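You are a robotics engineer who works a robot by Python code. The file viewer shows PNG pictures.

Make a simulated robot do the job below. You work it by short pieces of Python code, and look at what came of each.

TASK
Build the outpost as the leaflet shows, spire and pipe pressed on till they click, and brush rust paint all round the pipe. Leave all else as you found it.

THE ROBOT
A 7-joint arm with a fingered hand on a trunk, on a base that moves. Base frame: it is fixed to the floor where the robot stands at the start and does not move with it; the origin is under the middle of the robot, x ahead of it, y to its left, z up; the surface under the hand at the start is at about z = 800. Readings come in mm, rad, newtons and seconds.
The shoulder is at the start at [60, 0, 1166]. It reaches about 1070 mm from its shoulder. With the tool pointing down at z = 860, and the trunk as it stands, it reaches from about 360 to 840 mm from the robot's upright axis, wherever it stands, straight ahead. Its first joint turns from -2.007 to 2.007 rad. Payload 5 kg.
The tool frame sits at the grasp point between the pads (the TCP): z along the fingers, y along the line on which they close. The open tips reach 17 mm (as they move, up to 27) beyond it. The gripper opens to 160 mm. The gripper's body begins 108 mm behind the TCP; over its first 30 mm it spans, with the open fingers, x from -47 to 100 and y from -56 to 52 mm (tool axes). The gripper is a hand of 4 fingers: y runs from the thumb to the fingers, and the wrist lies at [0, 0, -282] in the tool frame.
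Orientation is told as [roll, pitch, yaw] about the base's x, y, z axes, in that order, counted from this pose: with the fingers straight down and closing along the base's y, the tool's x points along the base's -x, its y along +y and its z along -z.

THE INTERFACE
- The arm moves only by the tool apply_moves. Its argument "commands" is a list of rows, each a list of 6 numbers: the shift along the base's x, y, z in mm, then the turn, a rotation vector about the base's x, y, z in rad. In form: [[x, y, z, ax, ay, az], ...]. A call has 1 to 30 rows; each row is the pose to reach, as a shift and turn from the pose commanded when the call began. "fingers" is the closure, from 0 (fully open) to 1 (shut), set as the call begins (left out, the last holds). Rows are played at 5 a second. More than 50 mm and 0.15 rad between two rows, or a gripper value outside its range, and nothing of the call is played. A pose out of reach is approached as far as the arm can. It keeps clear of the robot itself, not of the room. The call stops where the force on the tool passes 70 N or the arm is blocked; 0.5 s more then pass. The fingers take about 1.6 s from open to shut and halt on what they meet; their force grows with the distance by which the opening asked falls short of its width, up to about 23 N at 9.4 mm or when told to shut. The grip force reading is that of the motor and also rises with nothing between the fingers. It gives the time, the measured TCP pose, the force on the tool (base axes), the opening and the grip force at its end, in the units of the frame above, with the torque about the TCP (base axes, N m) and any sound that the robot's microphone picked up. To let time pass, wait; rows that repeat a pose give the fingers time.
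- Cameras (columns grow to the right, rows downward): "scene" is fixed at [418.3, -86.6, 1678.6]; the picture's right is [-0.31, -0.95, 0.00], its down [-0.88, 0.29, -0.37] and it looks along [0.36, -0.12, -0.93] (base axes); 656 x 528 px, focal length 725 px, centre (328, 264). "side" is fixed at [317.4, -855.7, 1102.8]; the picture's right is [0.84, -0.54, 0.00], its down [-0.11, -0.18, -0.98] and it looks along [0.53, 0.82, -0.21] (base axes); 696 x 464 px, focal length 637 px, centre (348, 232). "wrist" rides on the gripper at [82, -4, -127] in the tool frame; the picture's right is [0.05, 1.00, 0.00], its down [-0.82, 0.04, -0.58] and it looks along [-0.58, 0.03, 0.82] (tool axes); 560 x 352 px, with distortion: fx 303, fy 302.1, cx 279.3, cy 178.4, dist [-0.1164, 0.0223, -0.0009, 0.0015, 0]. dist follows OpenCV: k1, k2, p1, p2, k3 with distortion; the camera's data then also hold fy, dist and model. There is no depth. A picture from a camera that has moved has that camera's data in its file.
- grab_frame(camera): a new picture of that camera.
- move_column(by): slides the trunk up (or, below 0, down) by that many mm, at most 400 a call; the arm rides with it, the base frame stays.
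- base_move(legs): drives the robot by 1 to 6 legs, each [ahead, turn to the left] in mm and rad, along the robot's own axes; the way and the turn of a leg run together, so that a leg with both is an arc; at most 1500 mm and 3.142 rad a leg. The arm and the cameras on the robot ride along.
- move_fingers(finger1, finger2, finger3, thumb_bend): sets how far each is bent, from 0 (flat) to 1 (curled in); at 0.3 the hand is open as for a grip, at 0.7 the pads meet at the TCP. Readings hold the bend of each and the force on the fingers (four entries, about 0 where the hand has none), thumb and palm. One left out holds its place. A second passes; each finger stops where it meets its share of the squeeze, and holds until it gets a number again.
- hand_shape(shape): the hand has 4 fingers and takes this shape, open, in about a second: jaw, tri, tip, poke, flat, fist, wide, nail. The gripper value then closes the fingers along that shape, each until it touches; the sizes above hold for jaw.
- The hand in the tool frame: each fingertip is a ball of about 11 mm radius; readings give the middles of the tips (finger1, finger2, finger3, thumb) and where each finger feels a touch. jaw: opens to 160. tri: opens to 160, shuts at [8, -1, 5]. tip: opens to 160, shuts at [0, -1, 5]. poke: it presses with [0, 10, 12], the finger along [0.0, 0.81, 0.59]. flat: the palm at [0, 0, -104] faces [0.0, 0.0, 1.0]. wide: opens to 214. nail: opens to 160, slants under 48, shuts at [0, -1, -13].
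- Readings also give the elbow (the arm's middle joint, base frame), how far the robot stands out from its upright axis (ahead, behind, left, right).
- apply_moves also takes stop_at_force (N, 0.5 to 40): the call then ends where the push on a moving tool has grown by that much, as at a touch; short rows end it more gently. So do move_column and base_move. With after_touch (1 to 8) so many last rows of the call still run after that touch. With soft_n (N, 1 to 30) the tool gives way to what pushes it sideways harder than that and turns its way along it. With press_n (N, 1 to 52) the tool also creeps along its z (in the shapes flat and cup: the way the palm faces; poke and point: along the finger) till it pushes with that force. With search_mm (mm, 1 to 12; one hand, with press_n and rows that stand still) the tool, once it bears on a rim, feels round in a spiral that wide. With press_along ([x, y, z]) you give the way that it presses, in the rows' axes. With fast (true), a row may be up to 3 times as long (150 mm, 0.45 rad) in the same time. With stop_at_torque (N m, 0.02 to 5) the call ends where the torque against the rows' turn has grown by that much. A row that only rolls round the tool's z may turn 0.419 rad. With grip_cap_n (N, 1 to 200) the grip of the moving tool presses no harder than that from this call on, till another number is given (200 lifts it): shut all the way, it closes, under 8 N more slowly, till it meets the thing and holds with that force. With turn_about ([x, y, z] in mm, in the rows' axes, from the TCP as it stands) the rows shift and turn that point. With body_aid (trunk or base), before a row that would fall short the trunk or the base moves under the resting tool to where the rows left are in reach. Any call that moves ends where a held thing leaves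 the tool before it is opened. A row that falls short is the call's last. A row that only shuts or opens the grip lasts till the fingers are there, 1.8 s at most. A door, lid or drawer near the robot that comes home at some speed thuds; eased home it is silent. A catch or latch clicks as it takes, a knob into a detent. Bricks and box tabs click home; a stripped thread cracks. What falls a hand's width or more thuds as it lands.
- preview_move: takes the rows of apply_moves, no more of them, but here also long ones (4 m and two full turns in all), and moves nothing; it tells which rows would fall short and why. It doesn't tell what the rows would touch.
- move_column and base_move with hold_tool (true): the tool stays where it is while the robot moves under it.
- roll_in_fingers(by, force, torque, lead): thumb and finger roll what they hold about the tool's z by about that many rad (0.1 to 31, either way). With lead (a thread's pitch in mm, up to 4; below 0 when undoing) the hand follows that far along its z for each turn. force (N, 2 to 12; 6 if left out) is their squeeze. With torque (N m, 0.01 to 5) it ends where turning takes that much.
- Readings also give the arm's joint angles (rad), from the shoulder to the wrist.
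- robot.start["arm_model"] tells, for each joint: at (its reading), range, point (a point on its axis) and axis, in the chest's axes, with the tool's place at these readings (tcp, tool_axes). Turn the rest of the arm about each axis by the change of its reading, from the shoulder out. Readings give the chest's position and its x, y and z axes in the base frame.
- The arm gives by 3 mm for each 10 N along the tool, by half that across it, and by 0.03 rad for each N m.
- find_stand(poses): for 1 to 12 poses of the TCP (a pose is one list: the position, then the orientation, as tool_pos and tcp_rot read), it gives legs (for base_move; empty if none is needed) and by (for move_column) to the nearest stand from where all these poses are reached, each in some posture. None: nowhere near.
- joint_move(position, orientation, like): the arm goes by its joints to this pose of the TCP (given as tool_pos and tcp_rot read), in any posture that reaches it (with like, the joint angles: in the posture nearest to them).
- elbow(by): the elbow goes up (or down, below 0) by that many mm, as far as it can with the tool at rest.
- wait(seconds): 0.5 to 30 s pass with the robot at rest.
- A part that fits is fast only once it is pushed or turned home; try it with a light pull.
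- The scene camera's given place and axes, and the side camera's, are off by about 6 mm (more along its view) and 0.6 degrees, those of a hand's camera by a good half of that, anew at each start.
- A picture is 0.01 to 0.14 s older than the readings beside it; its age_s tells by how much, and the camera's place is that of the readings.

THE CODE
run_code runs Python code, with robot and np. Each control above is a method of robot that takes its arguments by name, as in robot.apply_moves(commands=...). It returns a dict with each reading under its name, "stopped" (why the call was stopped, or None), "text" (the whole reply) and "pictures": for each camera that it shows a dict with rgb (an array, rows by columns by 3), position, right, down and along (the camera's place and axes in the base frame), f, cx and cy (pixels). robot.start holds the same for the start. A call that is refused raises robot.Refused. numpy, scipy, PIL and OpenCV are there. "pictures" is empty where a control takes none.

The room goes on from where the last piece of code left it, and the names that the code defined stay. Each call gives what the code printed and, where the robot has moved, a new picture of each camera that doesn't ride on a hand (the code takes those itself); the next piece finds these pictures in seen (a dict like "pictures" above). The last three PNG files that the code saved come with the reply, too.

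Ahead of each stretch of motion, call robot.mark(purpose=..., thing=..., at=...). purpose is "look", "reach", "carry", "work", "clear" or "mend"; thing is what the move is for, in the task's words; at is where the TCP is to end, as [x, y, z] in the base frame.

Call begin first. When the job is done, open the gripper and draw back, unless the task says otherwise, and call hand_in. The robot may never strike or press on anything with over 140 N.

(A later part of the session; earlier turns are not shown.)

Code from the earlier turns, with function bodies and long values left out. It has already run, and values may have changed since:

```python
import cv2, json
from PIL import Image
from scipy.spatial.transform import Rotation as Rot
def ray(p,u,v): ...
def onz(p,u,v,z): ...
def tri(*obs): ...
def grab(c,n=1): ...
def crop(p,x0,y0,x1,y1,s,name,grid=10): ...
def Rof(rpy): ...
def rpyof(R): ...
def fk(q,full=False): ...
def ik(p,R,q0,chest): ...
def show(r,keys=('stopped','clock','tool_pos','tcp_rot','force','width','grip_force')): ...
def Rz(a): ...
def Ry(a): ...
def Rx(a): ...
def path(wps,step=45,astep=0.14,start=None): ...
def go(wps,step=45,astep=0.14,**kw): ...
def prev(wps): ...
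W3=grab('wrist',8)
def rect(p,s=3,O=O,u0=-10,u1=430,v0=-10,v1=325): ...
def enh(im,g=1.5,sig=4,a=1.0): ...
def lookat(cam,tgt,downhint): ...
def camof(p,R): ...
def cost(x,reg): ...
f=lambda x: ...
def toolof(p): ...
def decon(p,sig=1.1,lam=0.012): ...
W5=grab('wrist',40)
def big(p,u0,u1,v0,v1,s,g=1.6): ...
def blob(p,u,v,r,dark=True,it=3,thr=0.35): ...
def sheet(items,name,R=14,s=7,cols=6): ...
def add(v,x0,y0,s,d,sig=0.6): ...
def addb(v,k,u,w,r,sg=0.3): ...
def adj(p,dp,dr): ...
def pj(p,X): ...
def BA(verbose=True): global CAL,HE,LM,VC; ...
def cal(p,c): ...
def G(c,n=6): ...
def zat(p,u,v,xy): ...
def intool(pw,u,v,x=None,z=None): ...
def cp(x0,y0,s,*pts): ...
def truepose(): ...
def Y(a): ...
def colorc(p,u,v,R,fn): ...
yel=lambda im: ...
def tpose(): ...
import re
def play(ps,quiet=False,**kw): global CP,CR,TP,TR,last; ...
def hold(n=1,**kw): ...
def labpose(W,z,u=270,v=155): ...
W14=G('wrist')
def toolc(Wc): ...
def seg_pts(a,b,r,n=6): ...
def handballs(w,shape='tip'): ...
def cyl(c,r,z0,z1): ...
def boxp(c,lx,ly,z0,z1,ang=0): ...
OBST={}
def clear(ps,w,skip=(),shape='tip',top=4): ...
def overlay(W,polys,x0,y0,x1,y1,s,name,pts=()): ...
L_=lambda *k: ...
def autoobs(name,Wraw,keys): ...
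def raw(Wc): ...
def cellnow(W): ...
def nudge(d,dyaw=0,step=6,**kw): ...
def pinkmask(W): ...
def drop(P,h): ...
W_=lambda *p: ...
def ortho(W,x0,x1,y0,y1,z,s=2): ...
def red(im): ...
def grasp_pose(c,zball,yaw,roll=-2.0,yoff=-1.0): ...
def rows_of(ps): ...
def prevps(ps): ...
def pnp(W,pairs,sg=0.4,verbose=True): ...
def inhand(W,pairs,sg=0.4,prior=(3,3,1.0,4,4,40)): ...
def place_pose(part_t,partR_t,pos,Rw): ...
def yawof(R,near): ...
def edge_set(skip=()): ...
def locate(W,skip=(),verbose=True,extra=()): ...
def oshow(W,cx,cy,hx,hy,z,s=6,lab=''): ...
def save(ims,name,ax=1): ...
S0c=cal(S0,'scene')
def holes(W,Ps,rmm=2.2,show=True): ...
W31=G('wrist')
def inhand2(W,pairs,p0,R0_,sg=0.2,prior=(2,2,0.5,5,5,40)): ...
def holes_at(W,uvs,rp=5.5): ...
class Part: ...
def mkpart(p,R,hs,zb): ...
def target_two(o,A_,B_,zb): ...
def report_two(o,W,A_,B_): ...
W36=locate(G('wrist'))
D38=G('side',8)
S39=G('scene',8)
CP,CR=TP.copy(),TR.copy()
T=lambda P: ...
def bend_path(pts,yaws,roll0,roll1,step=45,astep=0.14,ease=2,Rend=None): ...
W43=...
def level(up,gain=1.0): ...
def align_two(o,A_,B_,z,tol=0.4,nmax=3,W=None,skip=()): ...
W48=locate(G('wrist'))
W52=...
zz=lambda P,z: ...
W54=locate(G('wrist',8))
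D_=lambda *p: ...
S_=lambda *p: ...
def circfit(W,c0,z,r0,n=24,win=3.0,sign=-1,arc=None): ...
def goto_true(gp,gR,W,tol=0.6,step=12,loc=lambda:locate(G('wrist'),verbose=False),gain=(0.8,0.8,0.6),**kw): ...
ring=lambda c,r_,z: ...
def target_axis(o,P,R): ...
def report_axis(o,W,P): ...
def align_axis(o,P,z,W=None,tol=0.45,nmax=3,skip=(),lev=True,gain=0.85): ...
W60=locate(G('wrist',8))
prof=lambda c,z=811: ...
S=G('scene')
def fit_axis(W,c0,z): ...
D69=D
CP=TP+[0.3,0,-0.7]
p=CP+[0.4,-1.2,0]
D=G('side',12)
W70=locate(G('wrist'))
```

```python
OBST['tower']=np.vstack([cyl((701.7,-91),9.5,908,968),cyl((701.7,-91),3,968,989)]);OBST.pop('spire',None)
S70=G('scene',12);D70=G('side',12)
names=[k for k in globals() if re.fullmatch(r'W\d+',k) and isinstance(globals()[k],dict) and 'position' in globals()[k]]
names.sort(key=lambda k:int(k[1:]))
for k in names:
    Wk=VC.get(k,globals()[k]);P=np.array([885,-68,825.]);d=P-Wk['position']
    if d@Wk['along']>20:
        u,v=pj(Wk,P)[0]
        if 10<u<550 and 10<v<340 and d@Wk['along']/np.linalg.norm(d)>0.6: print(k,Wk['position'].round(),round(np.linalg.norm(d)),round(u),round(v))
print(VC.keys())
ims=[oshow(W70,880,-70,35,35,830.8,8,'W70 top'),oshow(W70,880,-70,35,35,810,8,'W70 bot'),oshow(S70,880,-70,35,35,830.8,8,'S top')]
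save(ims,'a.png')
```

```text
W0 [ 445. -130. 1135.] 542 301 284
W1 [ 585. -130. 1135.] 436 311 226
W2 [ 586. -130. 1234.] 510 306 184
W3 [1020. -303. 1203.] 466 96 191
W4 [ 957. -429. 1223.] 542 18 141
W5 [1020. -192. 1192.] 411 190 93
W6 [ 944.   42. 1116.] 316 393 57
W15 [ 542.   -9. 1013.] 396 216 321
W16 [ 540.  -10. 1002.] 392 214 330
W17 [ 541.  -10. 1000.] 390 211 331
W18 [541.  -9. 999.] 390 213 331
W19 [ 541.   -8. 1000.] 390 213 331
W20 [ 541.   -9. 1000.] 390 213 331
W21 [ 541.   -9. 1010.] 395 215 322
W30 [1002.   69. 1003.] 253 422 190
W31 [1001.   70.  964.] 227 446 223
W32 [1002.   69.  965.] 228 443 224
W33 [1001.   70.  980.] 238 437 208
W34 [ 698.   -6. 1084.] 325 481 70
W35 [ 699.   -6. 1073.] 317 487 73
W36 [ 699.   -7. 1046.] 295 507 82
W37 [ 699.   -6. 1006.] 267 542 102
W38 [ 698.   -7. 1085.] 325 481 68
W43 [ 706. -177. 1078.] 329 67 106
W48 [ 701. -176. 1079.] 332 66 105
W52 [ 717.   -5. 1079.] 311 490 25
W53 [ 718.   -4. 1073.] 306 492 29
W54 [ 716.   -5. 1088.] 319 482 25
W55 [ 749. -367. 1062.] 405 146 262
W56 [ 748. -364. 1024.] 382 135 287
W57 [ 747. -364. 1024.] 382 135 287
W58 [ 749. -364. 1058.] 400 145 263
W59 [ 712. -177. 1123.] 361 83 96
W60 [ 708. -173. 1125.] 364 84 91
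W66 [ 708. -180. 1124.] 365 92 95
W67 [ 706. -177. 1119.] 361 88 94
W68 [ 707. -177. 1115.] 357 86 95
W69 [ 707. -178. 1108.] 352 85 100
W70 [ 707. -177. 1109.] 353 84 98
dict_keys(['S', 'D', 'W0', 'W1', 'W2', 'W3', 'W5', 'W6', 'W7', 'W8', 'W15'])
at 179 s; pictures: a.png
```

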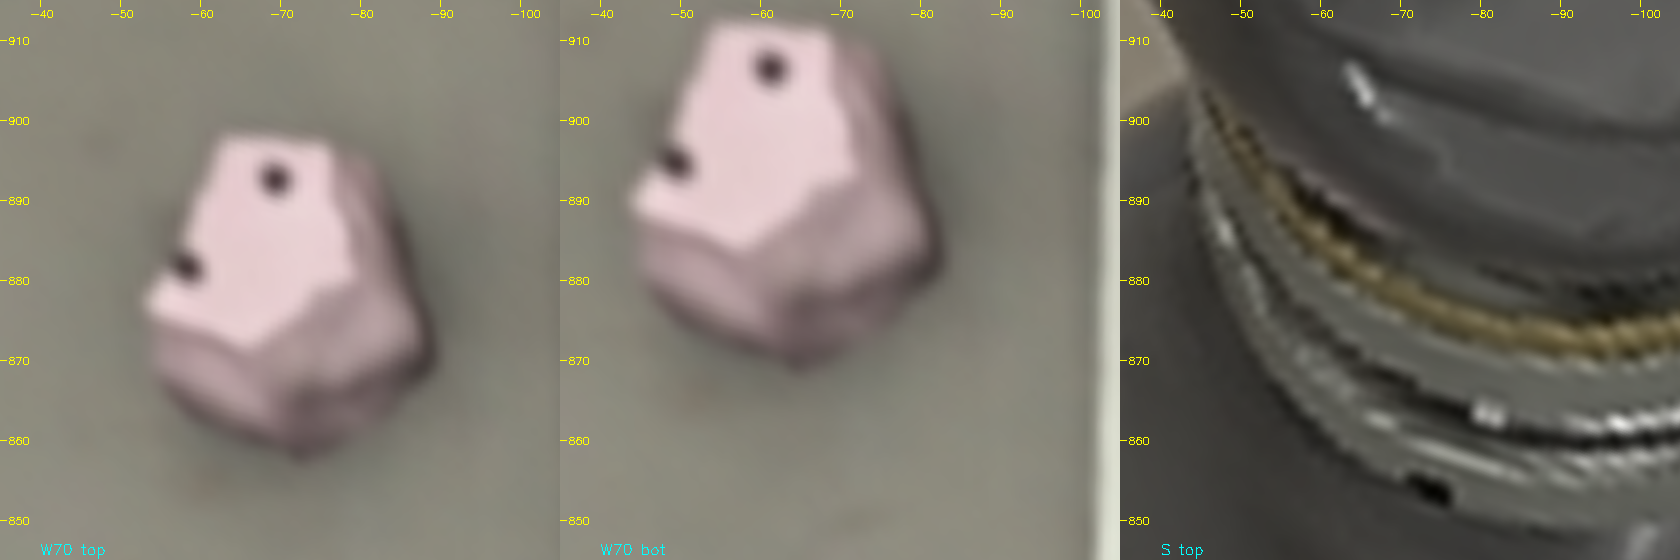

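```python
ims=[oshow(VC['W6'],882,-68,30,30,830.8,7,'W6'),oshow(W31,882,-68,30,30,830.8,7,'W31'),oshow(W36,882,-68,30,30,830.8,7,'W36'),oshow(S0c,882,-68,30,30,830.8,7,'S0')]
ims2=[oshow(VC['W6'],882,-68,30,30,820,7,'W6 820'),oshow(W31,882,-68,30,30,820,7,'W31'),oshow(W36,882,-68,30,30,820,7,'W36'),oshow(W70,882,-68,30,30,820,7,'W70')]
Image.fromarray(np.vstack([np.hstack(ims),np.hstack(ims2)])).save('a.png')
print(pj(D70,[885,-68,820]))
crop(D70,352,260,392,292,20,'d.png')
ims=[oshow(w,700,-40,40,40,872.5,6,n) for w,n in ((W48,'48'),(W54,'54'),(W60,'60'))]
ims2=[oshow(w,700,-40,40,40,872.5,6,n) for w,n in ((S39,'S39'),(W52,'52'),(W43,'43'))]
Image.fromarray(np.vstack([np.hstack(ims),np.hstack(ims2)])).save('b.png')
```

```text
[[372.2 276. ]]
at 179 s; pictures: a.png, d.png, b.png
```

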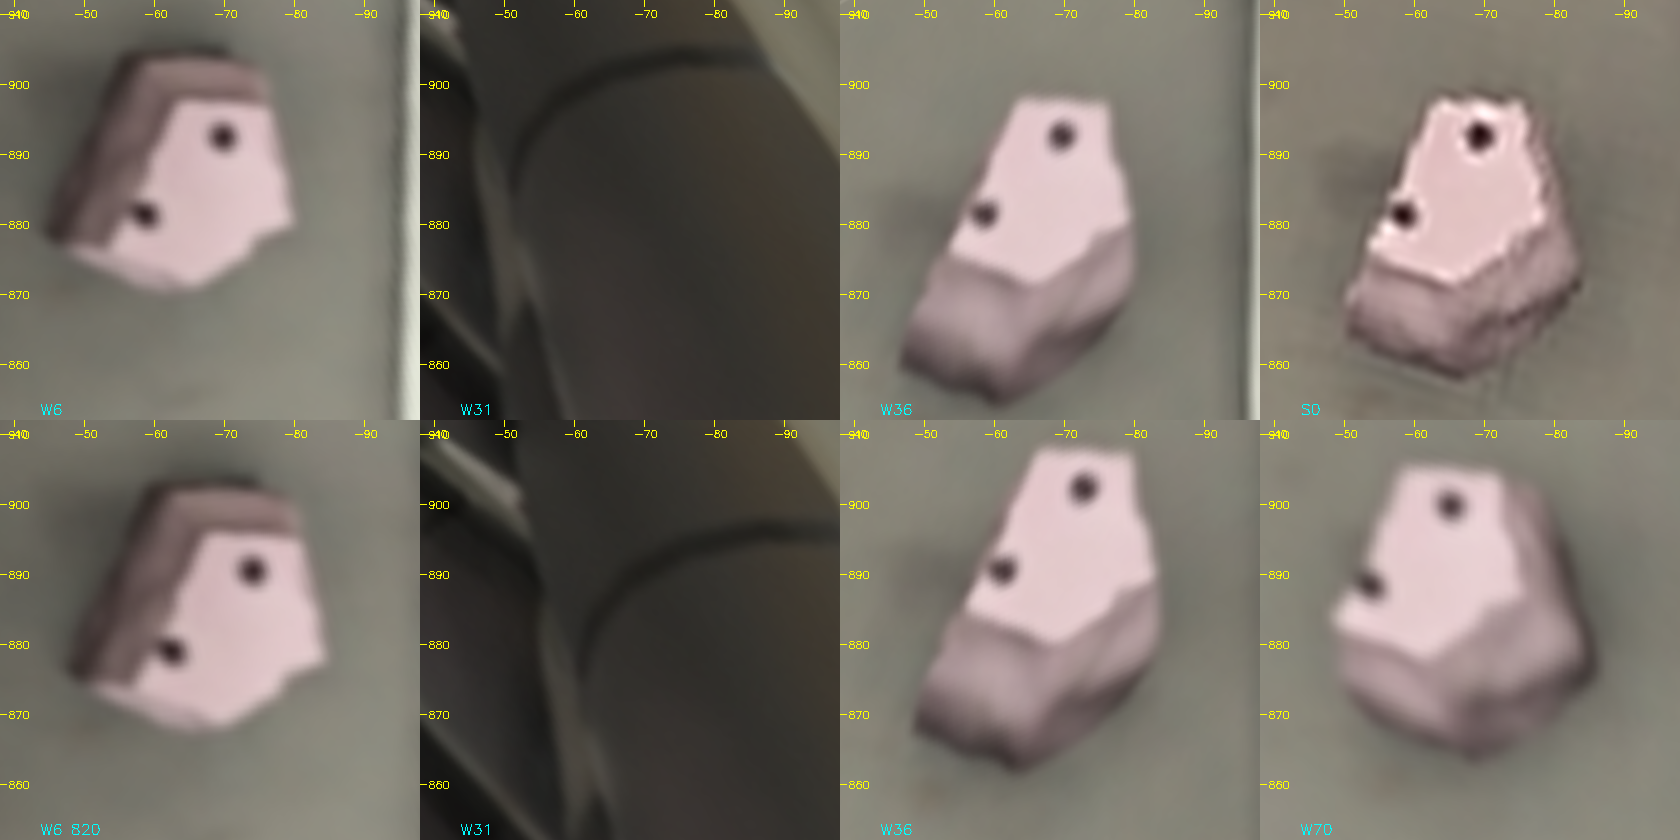

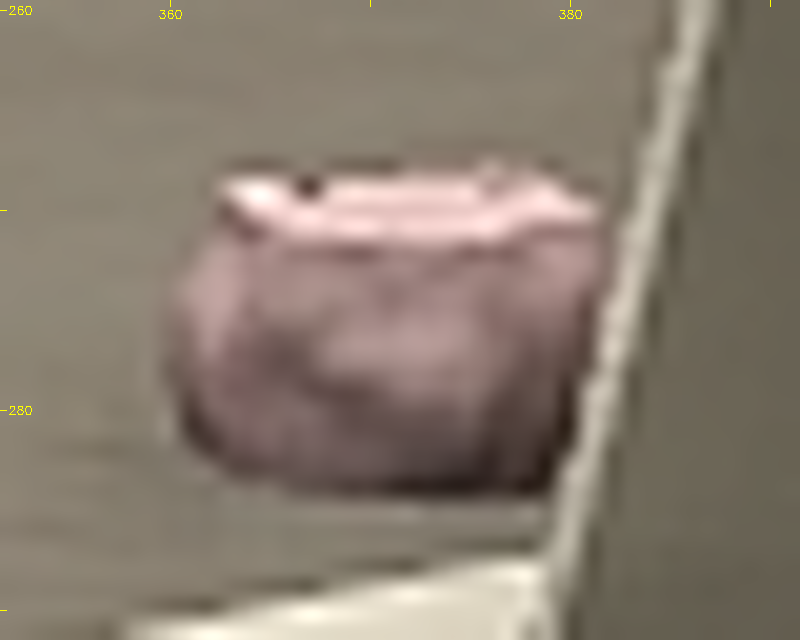

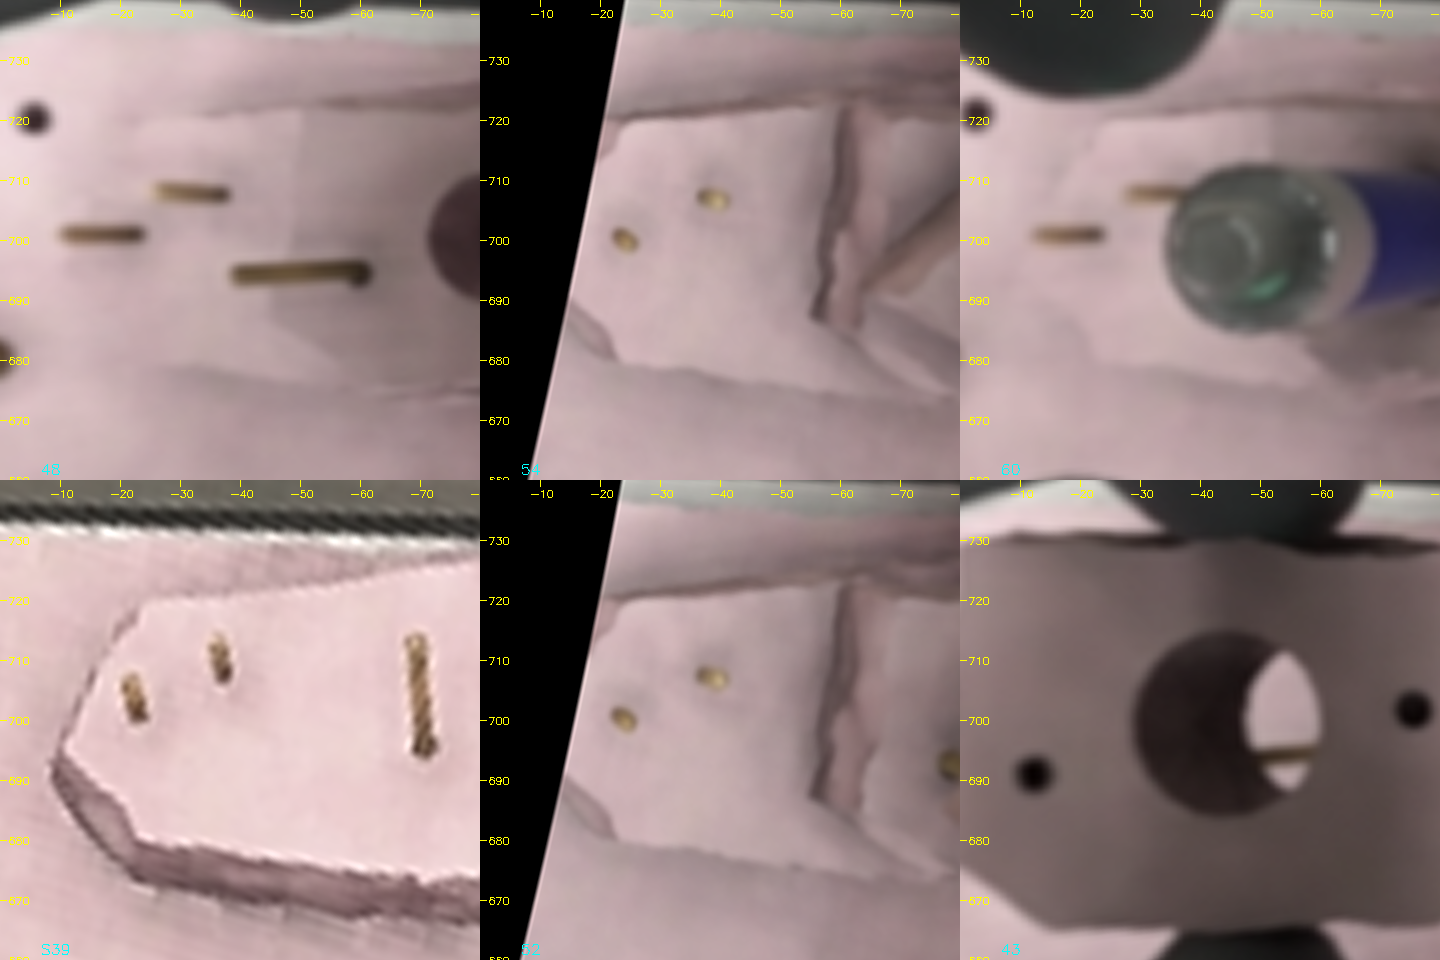

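```python
ims=[oshow(VC['W7'],950,214,35,35,837.4,7,'W7'),oshow(VC['W8'],950,214,35,35,837.4,7,'W8'),oshow(W14,950,214,35,35,837.4,7,'W14')]
ims2=[oshow(VC['W7'],950,214,35,35,815,7,'W7 815'),oshow(VC['W8'],950,214,35,35,815,7,'W8'),oshow(W14,950,214,35,35,815,7,'W14')]
Image.fromarray(np.vstack([np.hstack(ims),np.hstack(ims2)])).save('a.png')
for k in names:
    Wk=VC.get(k,globals()[k]);P=np.array([950,214,825.]);d=P-Wk['position']
    if d@Wk['along']>20:
        u,v=pj(Wk,P)[0]
        if 10<u<550 and 10<v<340 and d@Wk['along']/np.linalg.norm(d)>0.6: print(k,Wk['position'].round(),round(np.linalg.norm(d)),round(u),round(v))
print(pj(D70,[950,214,825]));crop(D70,298,222,338,254,20,'d.png')
pan=big(W5,280,410,205,300,8,1.9)
src=np.array([LM[k][:2] for k in ('H1','H2','H3','pegb','B1','B2','stub','Q')]+[[701.7,-91]]);dst=np.array([(200,326),(267,276),(346,251),(326,385),(205,447),(216,557),(776,523),(843,428),(661,314)],float)
Hp,_=cv2.findHomography(src,dst);tp_=lambda P:cv2.perspectiveTransform(np.array(P,float)[None,:,:2],Hp)[0]
print((tp_(src)-dst).round())
xs=np.arange(740,590,-1/7);ys=np.arange(10,-140,-1/7);Xg,Yg=np.meshgrid(xs,ys,indexing='ij');uv=tp_(np.stack([Xg.ravel(),Yg.ravel()],1)).reshape(*Xg.shape,2).astype('f4')
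PAN=cv2.remap(pan,uv[...,0],uv[...,1],cv2.INTER_CUBIC);Image.fromarray(PAN).save('b.png')
```

```text
W0 [ 445. -130. 1135.] 685 442 306
W1 [ 585. -130. 1135.] 590 474 259
W2 [ 586. -130. 1234.] 647 449 218
W7 [ 963.  300. 1035.] 227 397 96
W8 [901. 386. 992.] 245 261 238
W9 [901. 384. 959.] 223 263 272
W10 [899. 386. 961.] 225 265 272
W11 [898. 386. 975.] 234 268 257
W12 [893. 386. 965.] 229 268 267
W13 [891. 385. 962.] 227 267 270
W14 [892. 386. 985.] 242 265 247
W30 [1002.   69. 1003.] 235 13 36
W43 [ 706. -177. 1078.] 526 92 288
W48 [ 701. -176. 1079.] 528 91 286
W59 [ 712. -177. 1123.] 546 100 272
W60 [ 708. -173. 1125.] 546 100 268
W66 [ 708. -180. 1124.] 550 106 268
W67 [ 706. -177. 1119.] 547 104 269
W68 [ 707. -177. 1115.] 544 103 271
W69 [ 707. -178. 1108.] 542 102 275
W70 [ 707. -177. 1109.] 541 102 274
[[316.2 236.1]]
[[-2. -2.]
 [-0. -0.]
 [ 1.  2.]
 [ 2.  3.]
 [-1.  1.]
 [-0. -2.]
 [ 0.  2.]
 [-0. -1.]
 [-1. -2.]]
at 179 s; pictures: a.png, d.png, b.png
```

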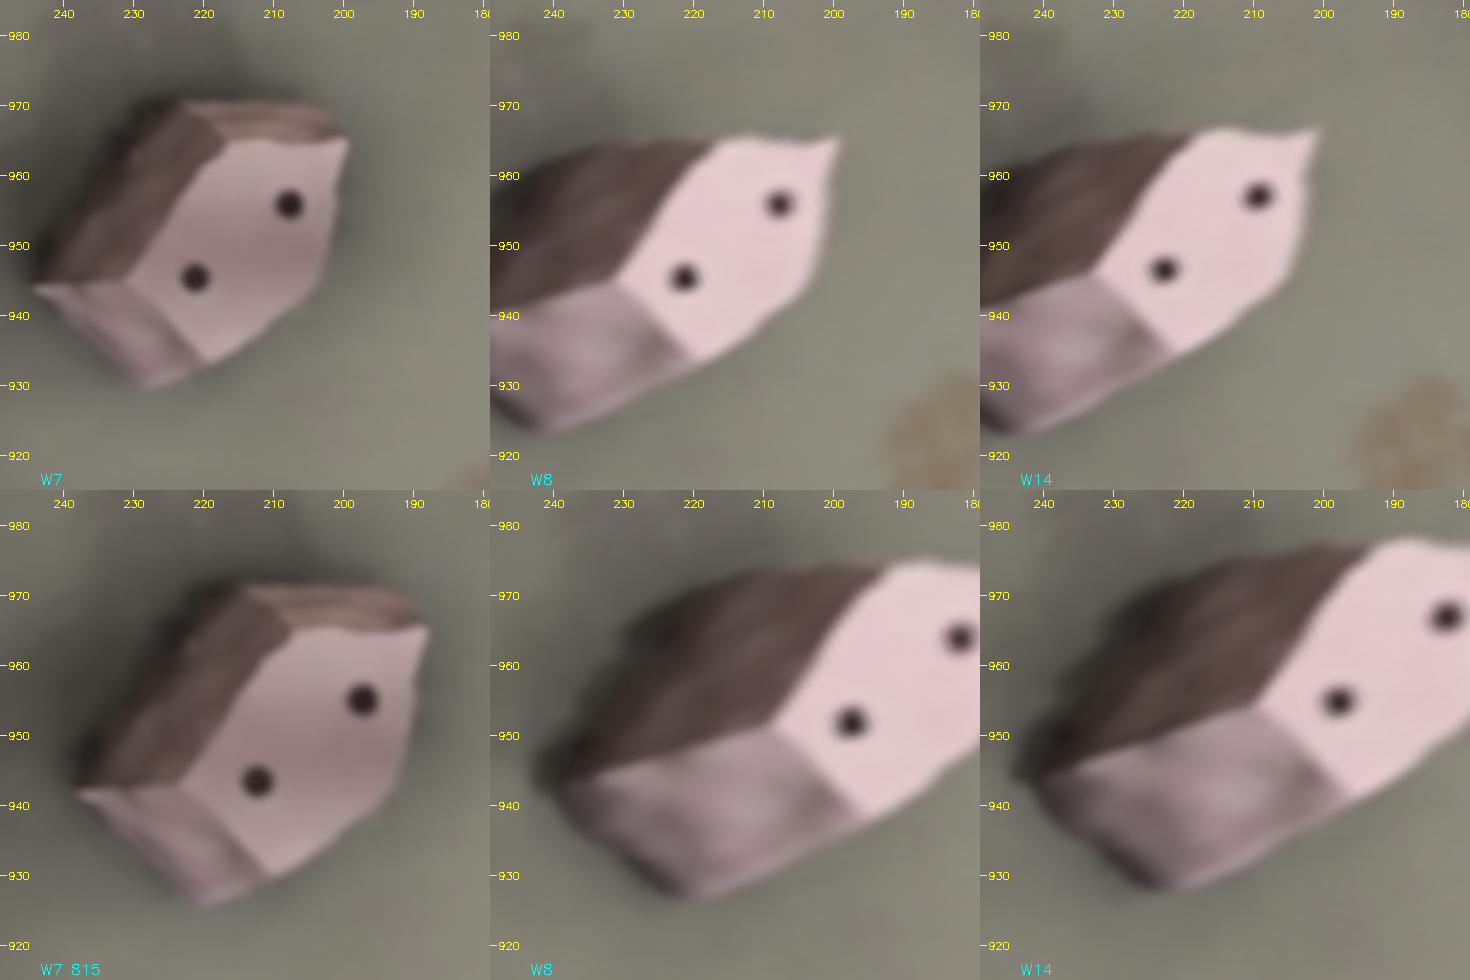

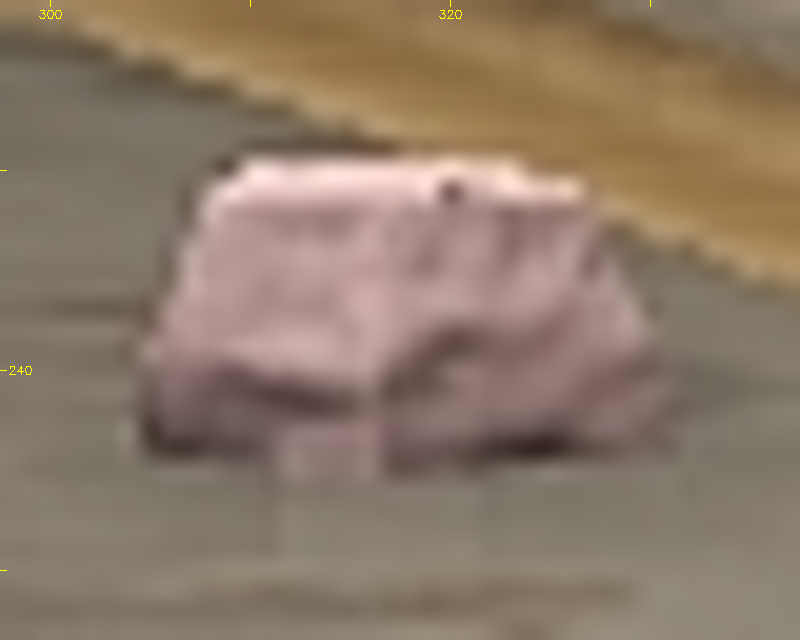

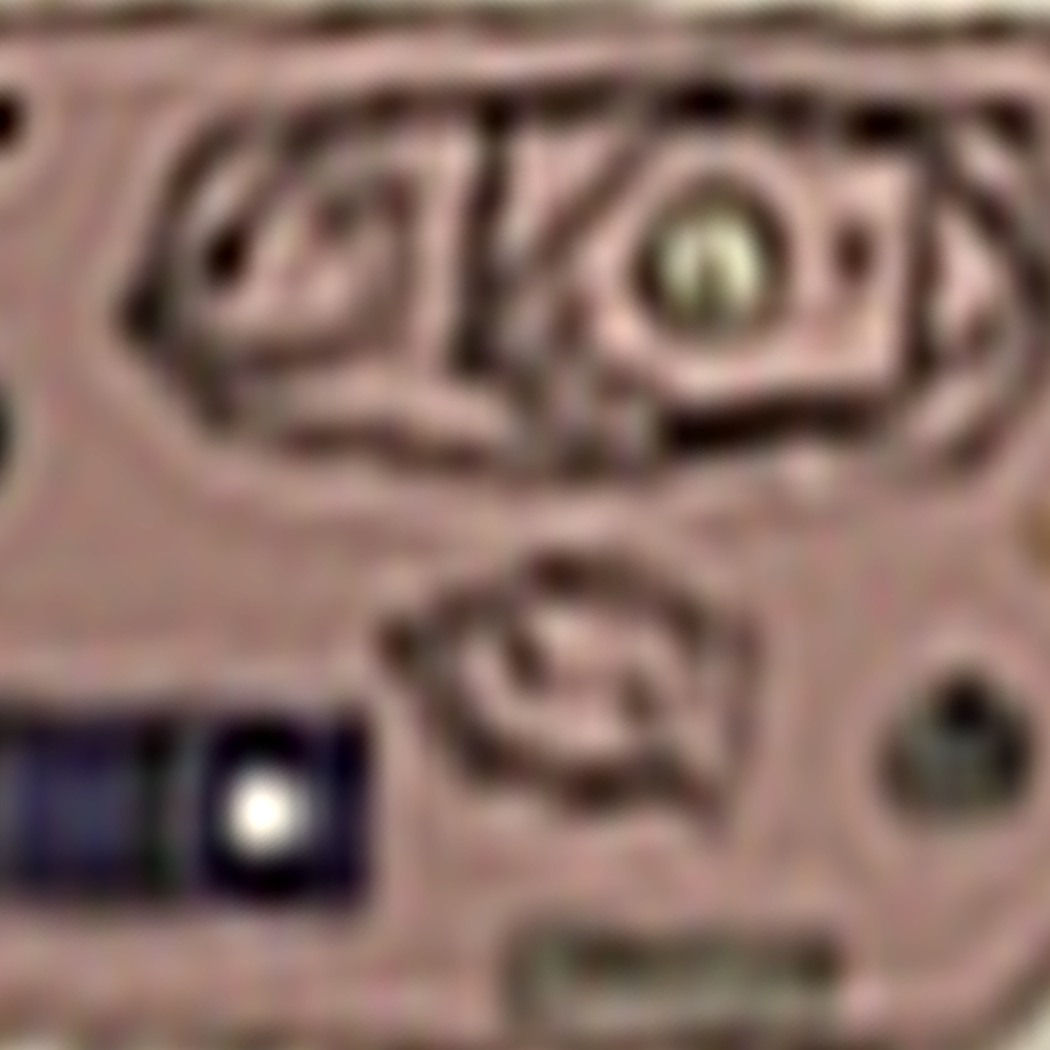

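```python
rS=np.array([(898,-63),(897.5,-76.5),(880,-80),(877.5,-74),(871,-65.5),(876.5,-53)],float)
rL=np.array([(965.3,199.3),(964.7,205),(965.2,215.5),(961,221),(945,231.3),(933,219.5),(944.5,203.5),(958,201)],float)
def mapto(P,a,b,A,B):
    an=np.arctan2(*(A-B)[1::-1])-np.arctan2(*(a-b)[1::-1]);Rm=Rz(np.degrees(an))[:2,:2];return (P-(a+b)[:2]/2)@Rm.T+(A+B)[:2]/2,np.degrees(an)
KA=np.array([707.8,-37.3,872.5]);KB=np.array([700.9,-23.1,872.5])
ims=[]
for flip in (0,1):
    im=PAN.copy()
    for P,a,b,A,B in ((rS,LM['rSa'],LM['rSb'],KA,KB),(rL,LM['rLa'],LM['rLb'],LM['PLb'],LM['PRb'])):
        if flip:A,B=B,A
        Q_,an=mapto(P,a,b,A,B);print(flip,an)
        cv2.polylines(im,[np.round(np.stack([(10-Q_[:,1])*7,(740-Q_[:,0])*7],1)).astype('i4')],True,(0,255,0),1,cv2.LINE_AA)
    ims.append(im[:900,:850])
save(ims,'a.png')
```

```text
0 -19.520366491395798
0 120.36620146221954
1 160.47963350860422
1 -59.63379853778046
at 179 s; pictures: a.png
```

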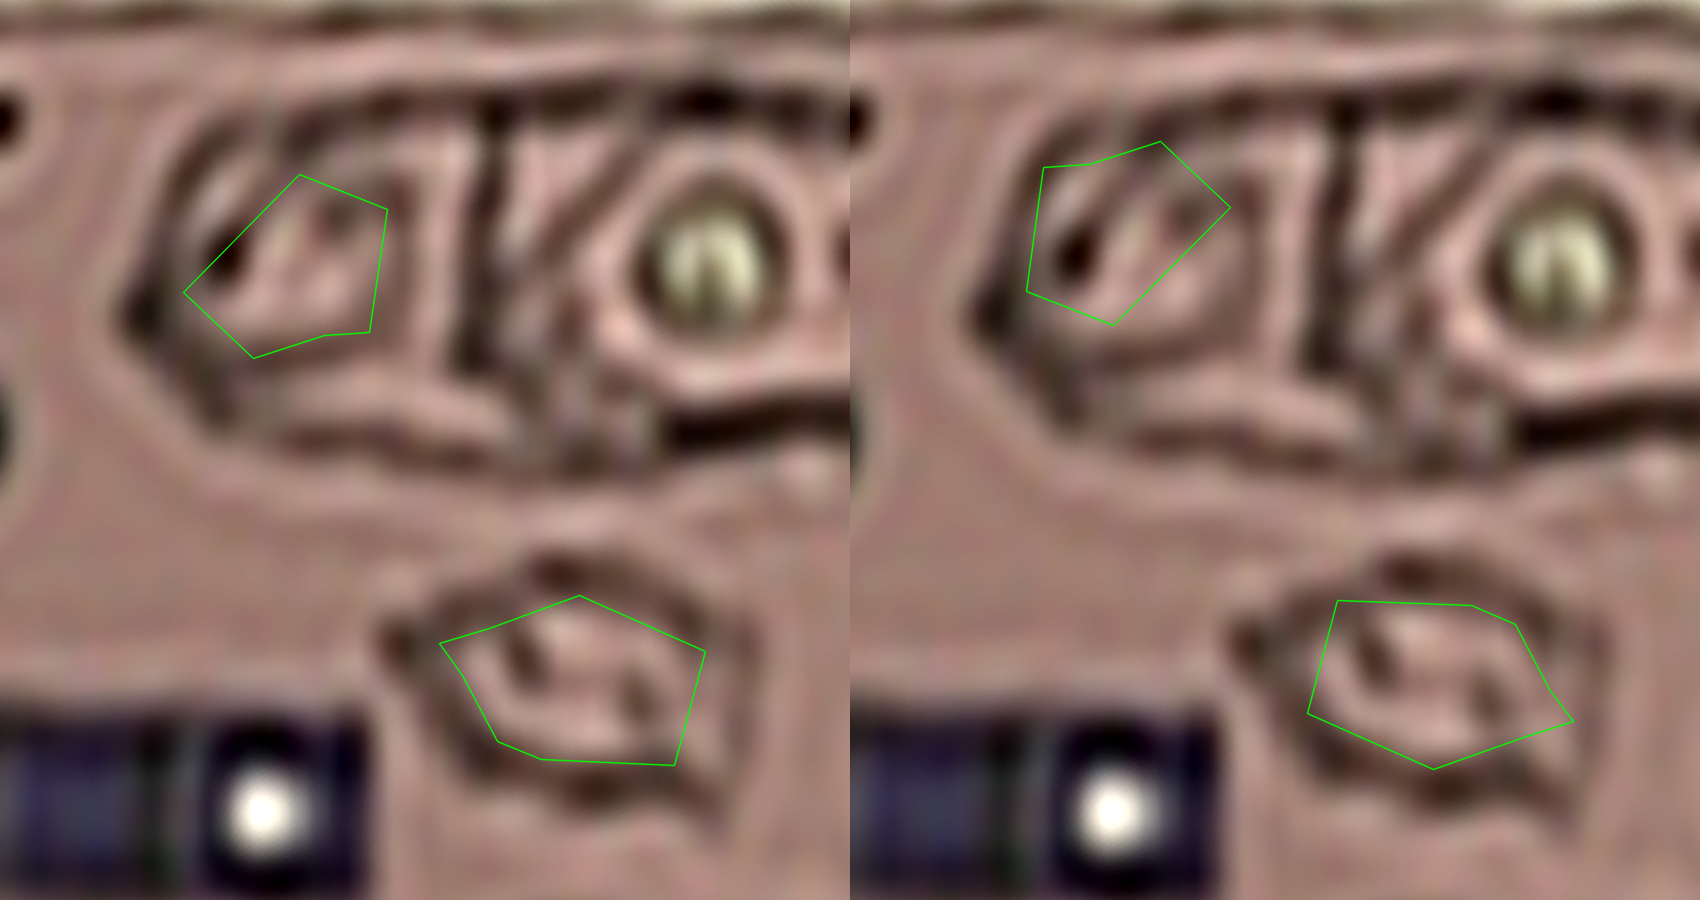

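```python
st=OBST['stand'];print(st.min(0),st.max(0),len(st))
for Wk,nm in ((S,'s.png'),(D70,'d.png')):
    im=cv2.resize(Wk['rgb'],None,fx=2,fy=2,interpolation=cv2.INTER_CUBIC)
    for u,v in pj(Wk,st[st[:,1]>-135]): cv2.circle(im,(int(u*2+1),int(v*2+1)),1,(0,255,0),-1)
    Image.fromarray(im).save(nm)
def gpose(c,zball,yaw,tilt=0,roll=-2.0,yoff=-1.0,zb=7.3):
    R=Y(yaw)@Ry(tilt)@Rx(roll);return np.array([c[0],c[1],zball])-R@np.array([0,yoff,zb]),R
for tilt in (0,-10,-15,-20,-25,-30):
    gp,gR=gpose((887.5,-68),823,-58,tilt);print(tilt,(-gR[:,2]).round(2),end=' ');clear([(gp,gR)],46,skip=('rockS',))
```

```text
[ 800.8 -528.7  811.2] [ 992.1 -105.  1073.8] 1950
0 [-0. -0.  1.] clearance [('stand', -25.0), ('brush', 43.8), ('rest', 51.3), ('wall', 82.6)]
-10 [-0.1  0.1  1. ] clearance [('stand', 1.0), ('brush', 40.4), ('rest', 47.0), ('foam', 77.7)]
-15 [-0.2  0.2  1. ] clearance [('stand', 14.2), ('brush', 38.5), ('rest', 44.5), ('foam', 74.8)]
-20 [-0.2  0.3  0.9] clearance [('stand', 27.6), ('brush', 36.6), ('rest', 41.4), ('foam', 71.8)]
-25 [-0.2  0.3  0.9] clearance [('brush', 34.2), ('rest', 38.2), ('stand', 40.9), ('foam', 62.0)]
-30 [-0.3  0.4  0.9] clearance [('brush', 30.8), ('rest', 34.6), ('foam', 51.4), ('stand', 54.1)]
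at 179 s; pictures: s.png, d.png
```

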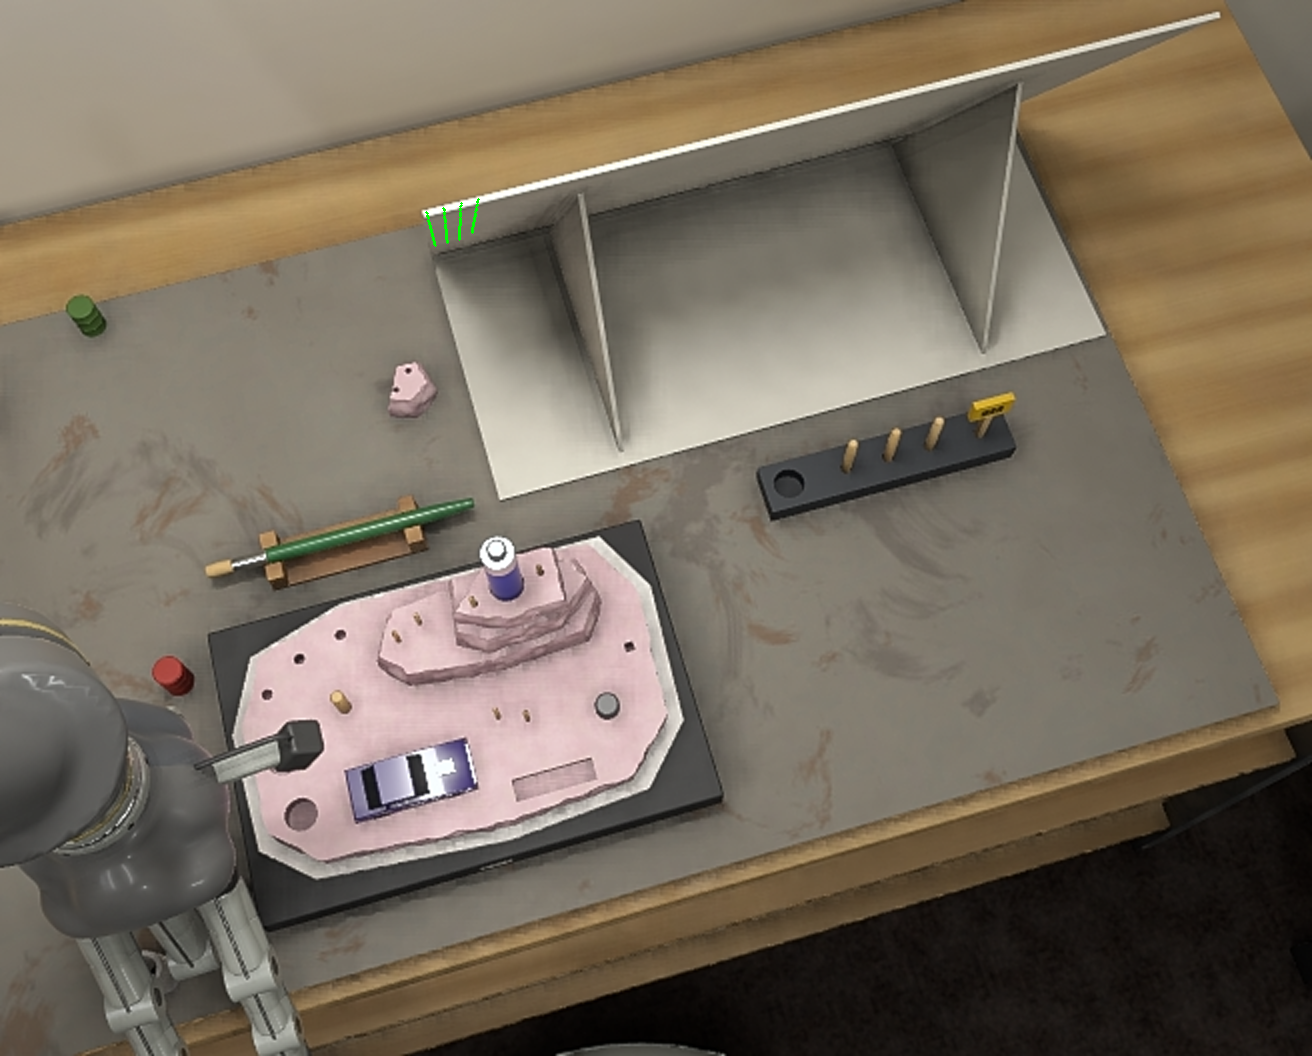

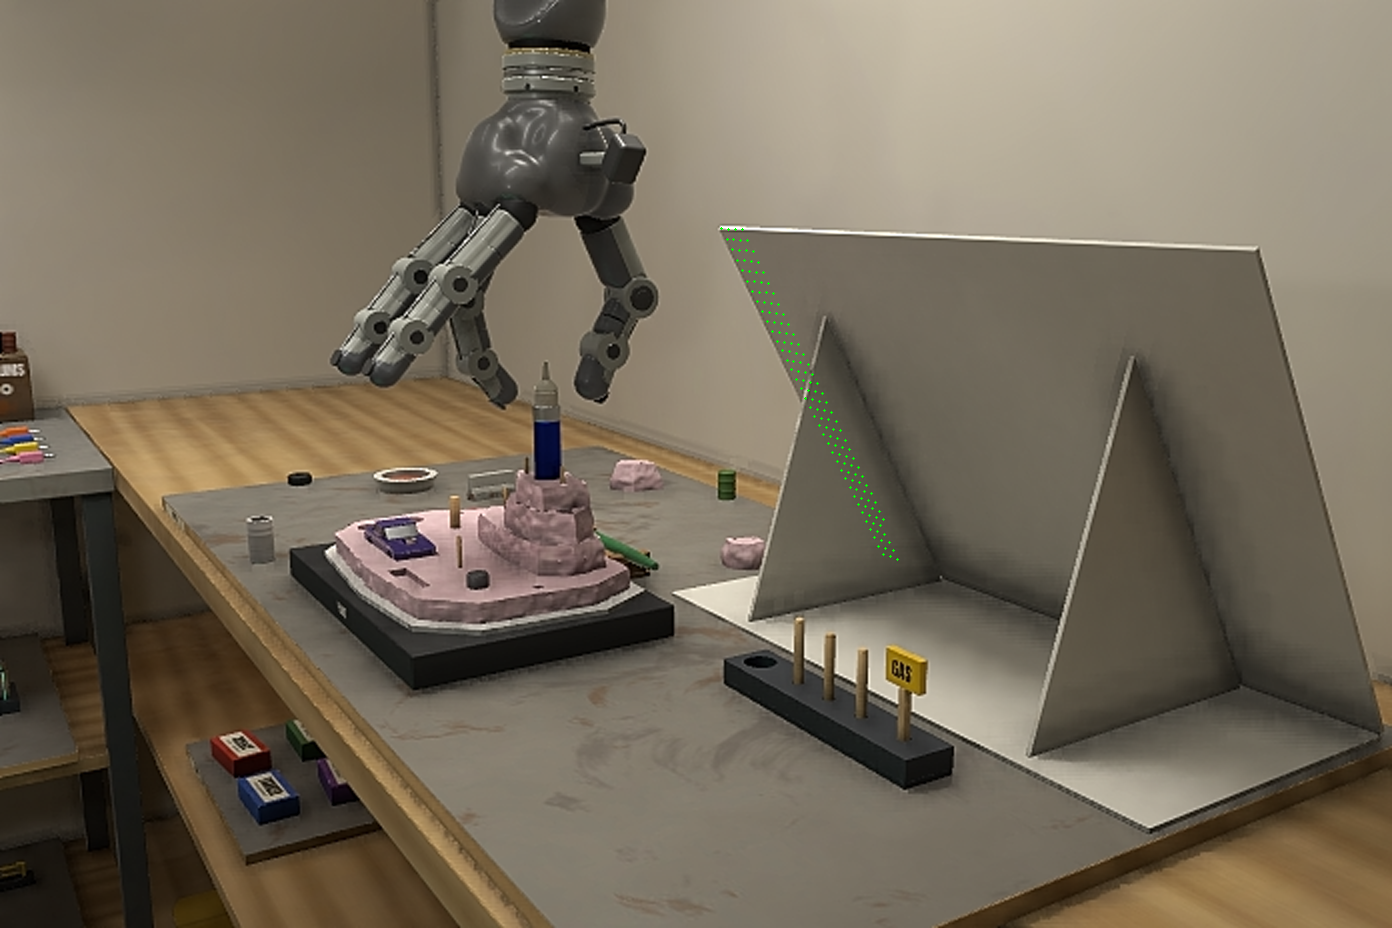

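```python
p,R=toolc(W70)
C,Rr=handballs(43)
def drawhand(Wk,p,R,w,box,s,name):
    C,Rr=handballs(w);im=crop(Wk,*box,s,name)
    for c,r_ in zip(C,Rr):
        if r_<25: continue
        P=p+R@c;u,v=(pj(Wk,P)[0]-box[:2]+0.5)*s;cv2.circle(im,(int(u),int(v)),int(s*r_*Wk['f']/((P-Wk['position'])@Wk['along'])),(0,255,0),1)
    Image.fromarray(im).save(name)
drawhand(S70,p,R,43,(120,90,370,330),4,'s.png')
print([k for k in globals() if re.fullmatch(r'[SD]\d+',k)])
for z in (1080,1100,1120,1140,1160):
    print(z,[ (R.T@(onz(S70,u,v,z)-p)).round() for u,v in ((150,211),(155,236))])
```

```text
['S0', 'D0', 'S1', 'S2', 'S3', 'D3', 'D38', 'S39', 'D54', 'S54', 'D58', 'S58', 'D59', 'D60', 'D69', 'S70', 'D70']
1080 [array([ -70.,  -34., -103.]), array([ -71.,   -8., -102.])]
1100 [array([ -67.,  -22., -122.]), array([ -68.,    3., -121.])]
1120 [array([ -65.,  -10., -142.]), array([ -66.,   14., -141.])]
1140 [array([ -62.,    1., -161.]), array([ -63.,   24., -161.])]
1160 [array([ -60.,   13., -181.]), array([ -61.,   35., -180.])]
at 179 s; pictures: s.png
```

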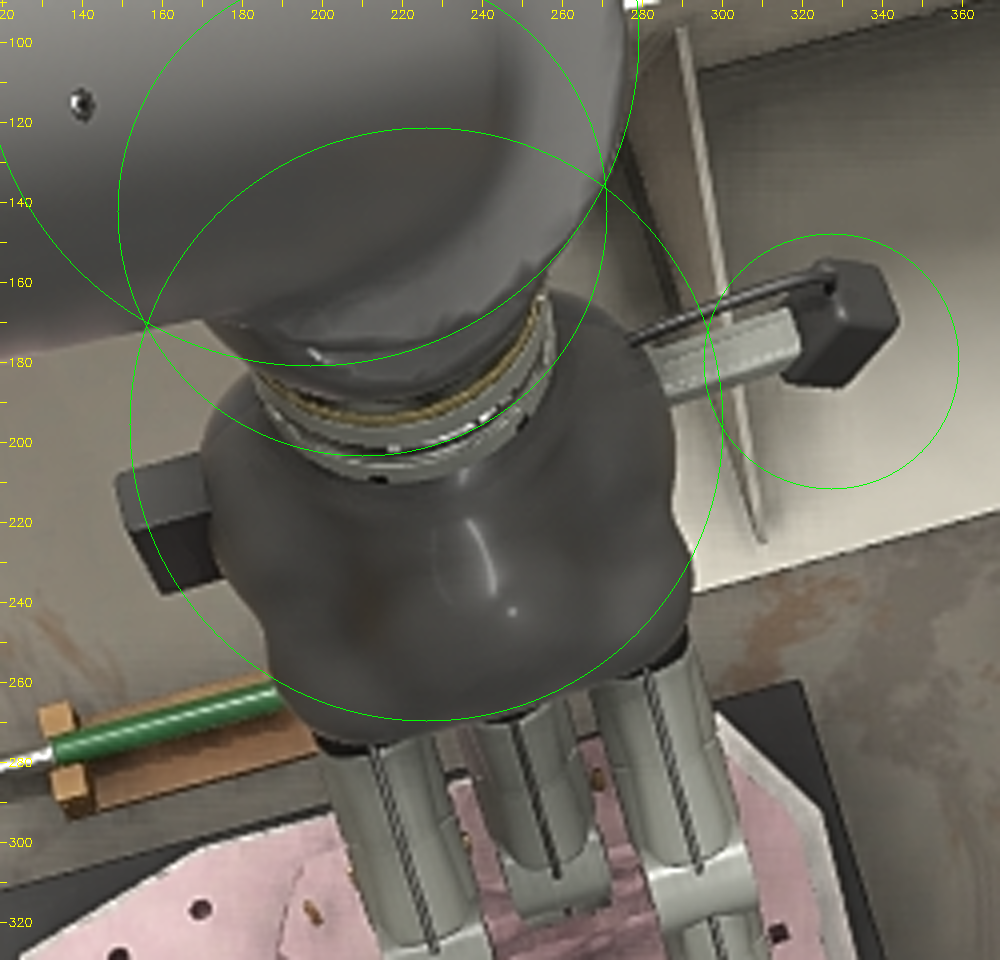

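```python
_hb=handballs
def handballs(w,shape='tip'):
    C,Rr=_hb(w,shape);return np.vstack([C,[-52,0,-140]]),np.r_[Rr,22]
zt=887
ims=[]
for w,n in ((W48,'48'),(W54,'54'),(W60,'60'),(S39,'S39')):
    ims.append(oshow(w,704,-30,16,16,zt,13,n))
ims2=[oshow(w,704,-30,16,16,872.5,13,n) for w,n in ((W48,'48'),(W54,'54'),(W60,'60'),(S39,'S39'))]
Image.fromarray(np.vstack([np.hstack(ims),np.hstack(ims2)])).save('a.png')
overlay(D38,[np.array([KA,KA+[0,0,14.5]]),np.array([KB,KB+[0,0,14.5]])],240,230,280,265,20,'d.png')
def tpath(pts,yaws,tilts,roll=-2.0,step=45,astep=0.14,ease=2,Rend=None,start=None):
    from scipy.interpolate import PchipInterpolator
    p0,r0=(CP,CR) if start is None else start
    P=np.array([p0]+[np.array(p,float) for p in pts]);d=np.r_[0,np.cumsum(np.linalg.norm(np.diff(P,axis=0),axis=1))]
    f=PchipInterpolator(d,P);fy=PchipInterpolator(d,yaws);ft=PchipInterpolator(d,tilts);t=np.linspace(0,d[-1],1200);Q=f(t)
    da=np.radians(np.hypot(np.diff(fy(t)),np.diff(ft(t))));c=np.r_[0,np.cumsum(np.maximum(np.linalg.norm(np.diff(Q,axis=0),axis=1)/step,da/astep))]
    ramp=[(i+1)/(ease+1) for i in range(ease)];m=max(0,int(np.ceil(c[-1]-2*sum(ramp))));v=np.array(ramp+[1]*m+ramp[::-1]);v*=c[-1]/v.sum()
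    tt=np.interp(np.cumsum(v),c,t);Rf=lambda a:Y(float(fy(a)))@Ry(float(ft(a)))@Rx(roll)
    e0=Rot.from_matrix(Rf(0).T@r0).as_rotvec();e1=Rot.from_matrix(Rf(d[-1]).T@Rend).as_rotvec() if Rend is not None else np.zeros(3)
    return [(f(a),Rf(a)@Rot.from_rotvec(e0*(1-a/d[-1])+e1*a/d[-1]).as_matrix()) for a in tt]
gp,gR=gpose((887.5,-68),824,-58,-20);hp=gp-gR[:,2]*35
ps=tpath([[701,-88,1025],[715,0,1030],[790,50,985],[860,-15,915],hp],[-270,-268,-190,-95,-62,-58],[0,0,0,-10,-20,-20],astep=0.145)
print(len(ps));clear(ps[3:],46,top=5);prevps(ps)
```

```text
30
clearance [('rockS', 21.9), ('stand', 24.9), ('tower', 25.2), ('rest', 46.6), ('brush', 49.0)]
every row is in reach
at 179 s; pictures: scene, side, a.png, d.png
```

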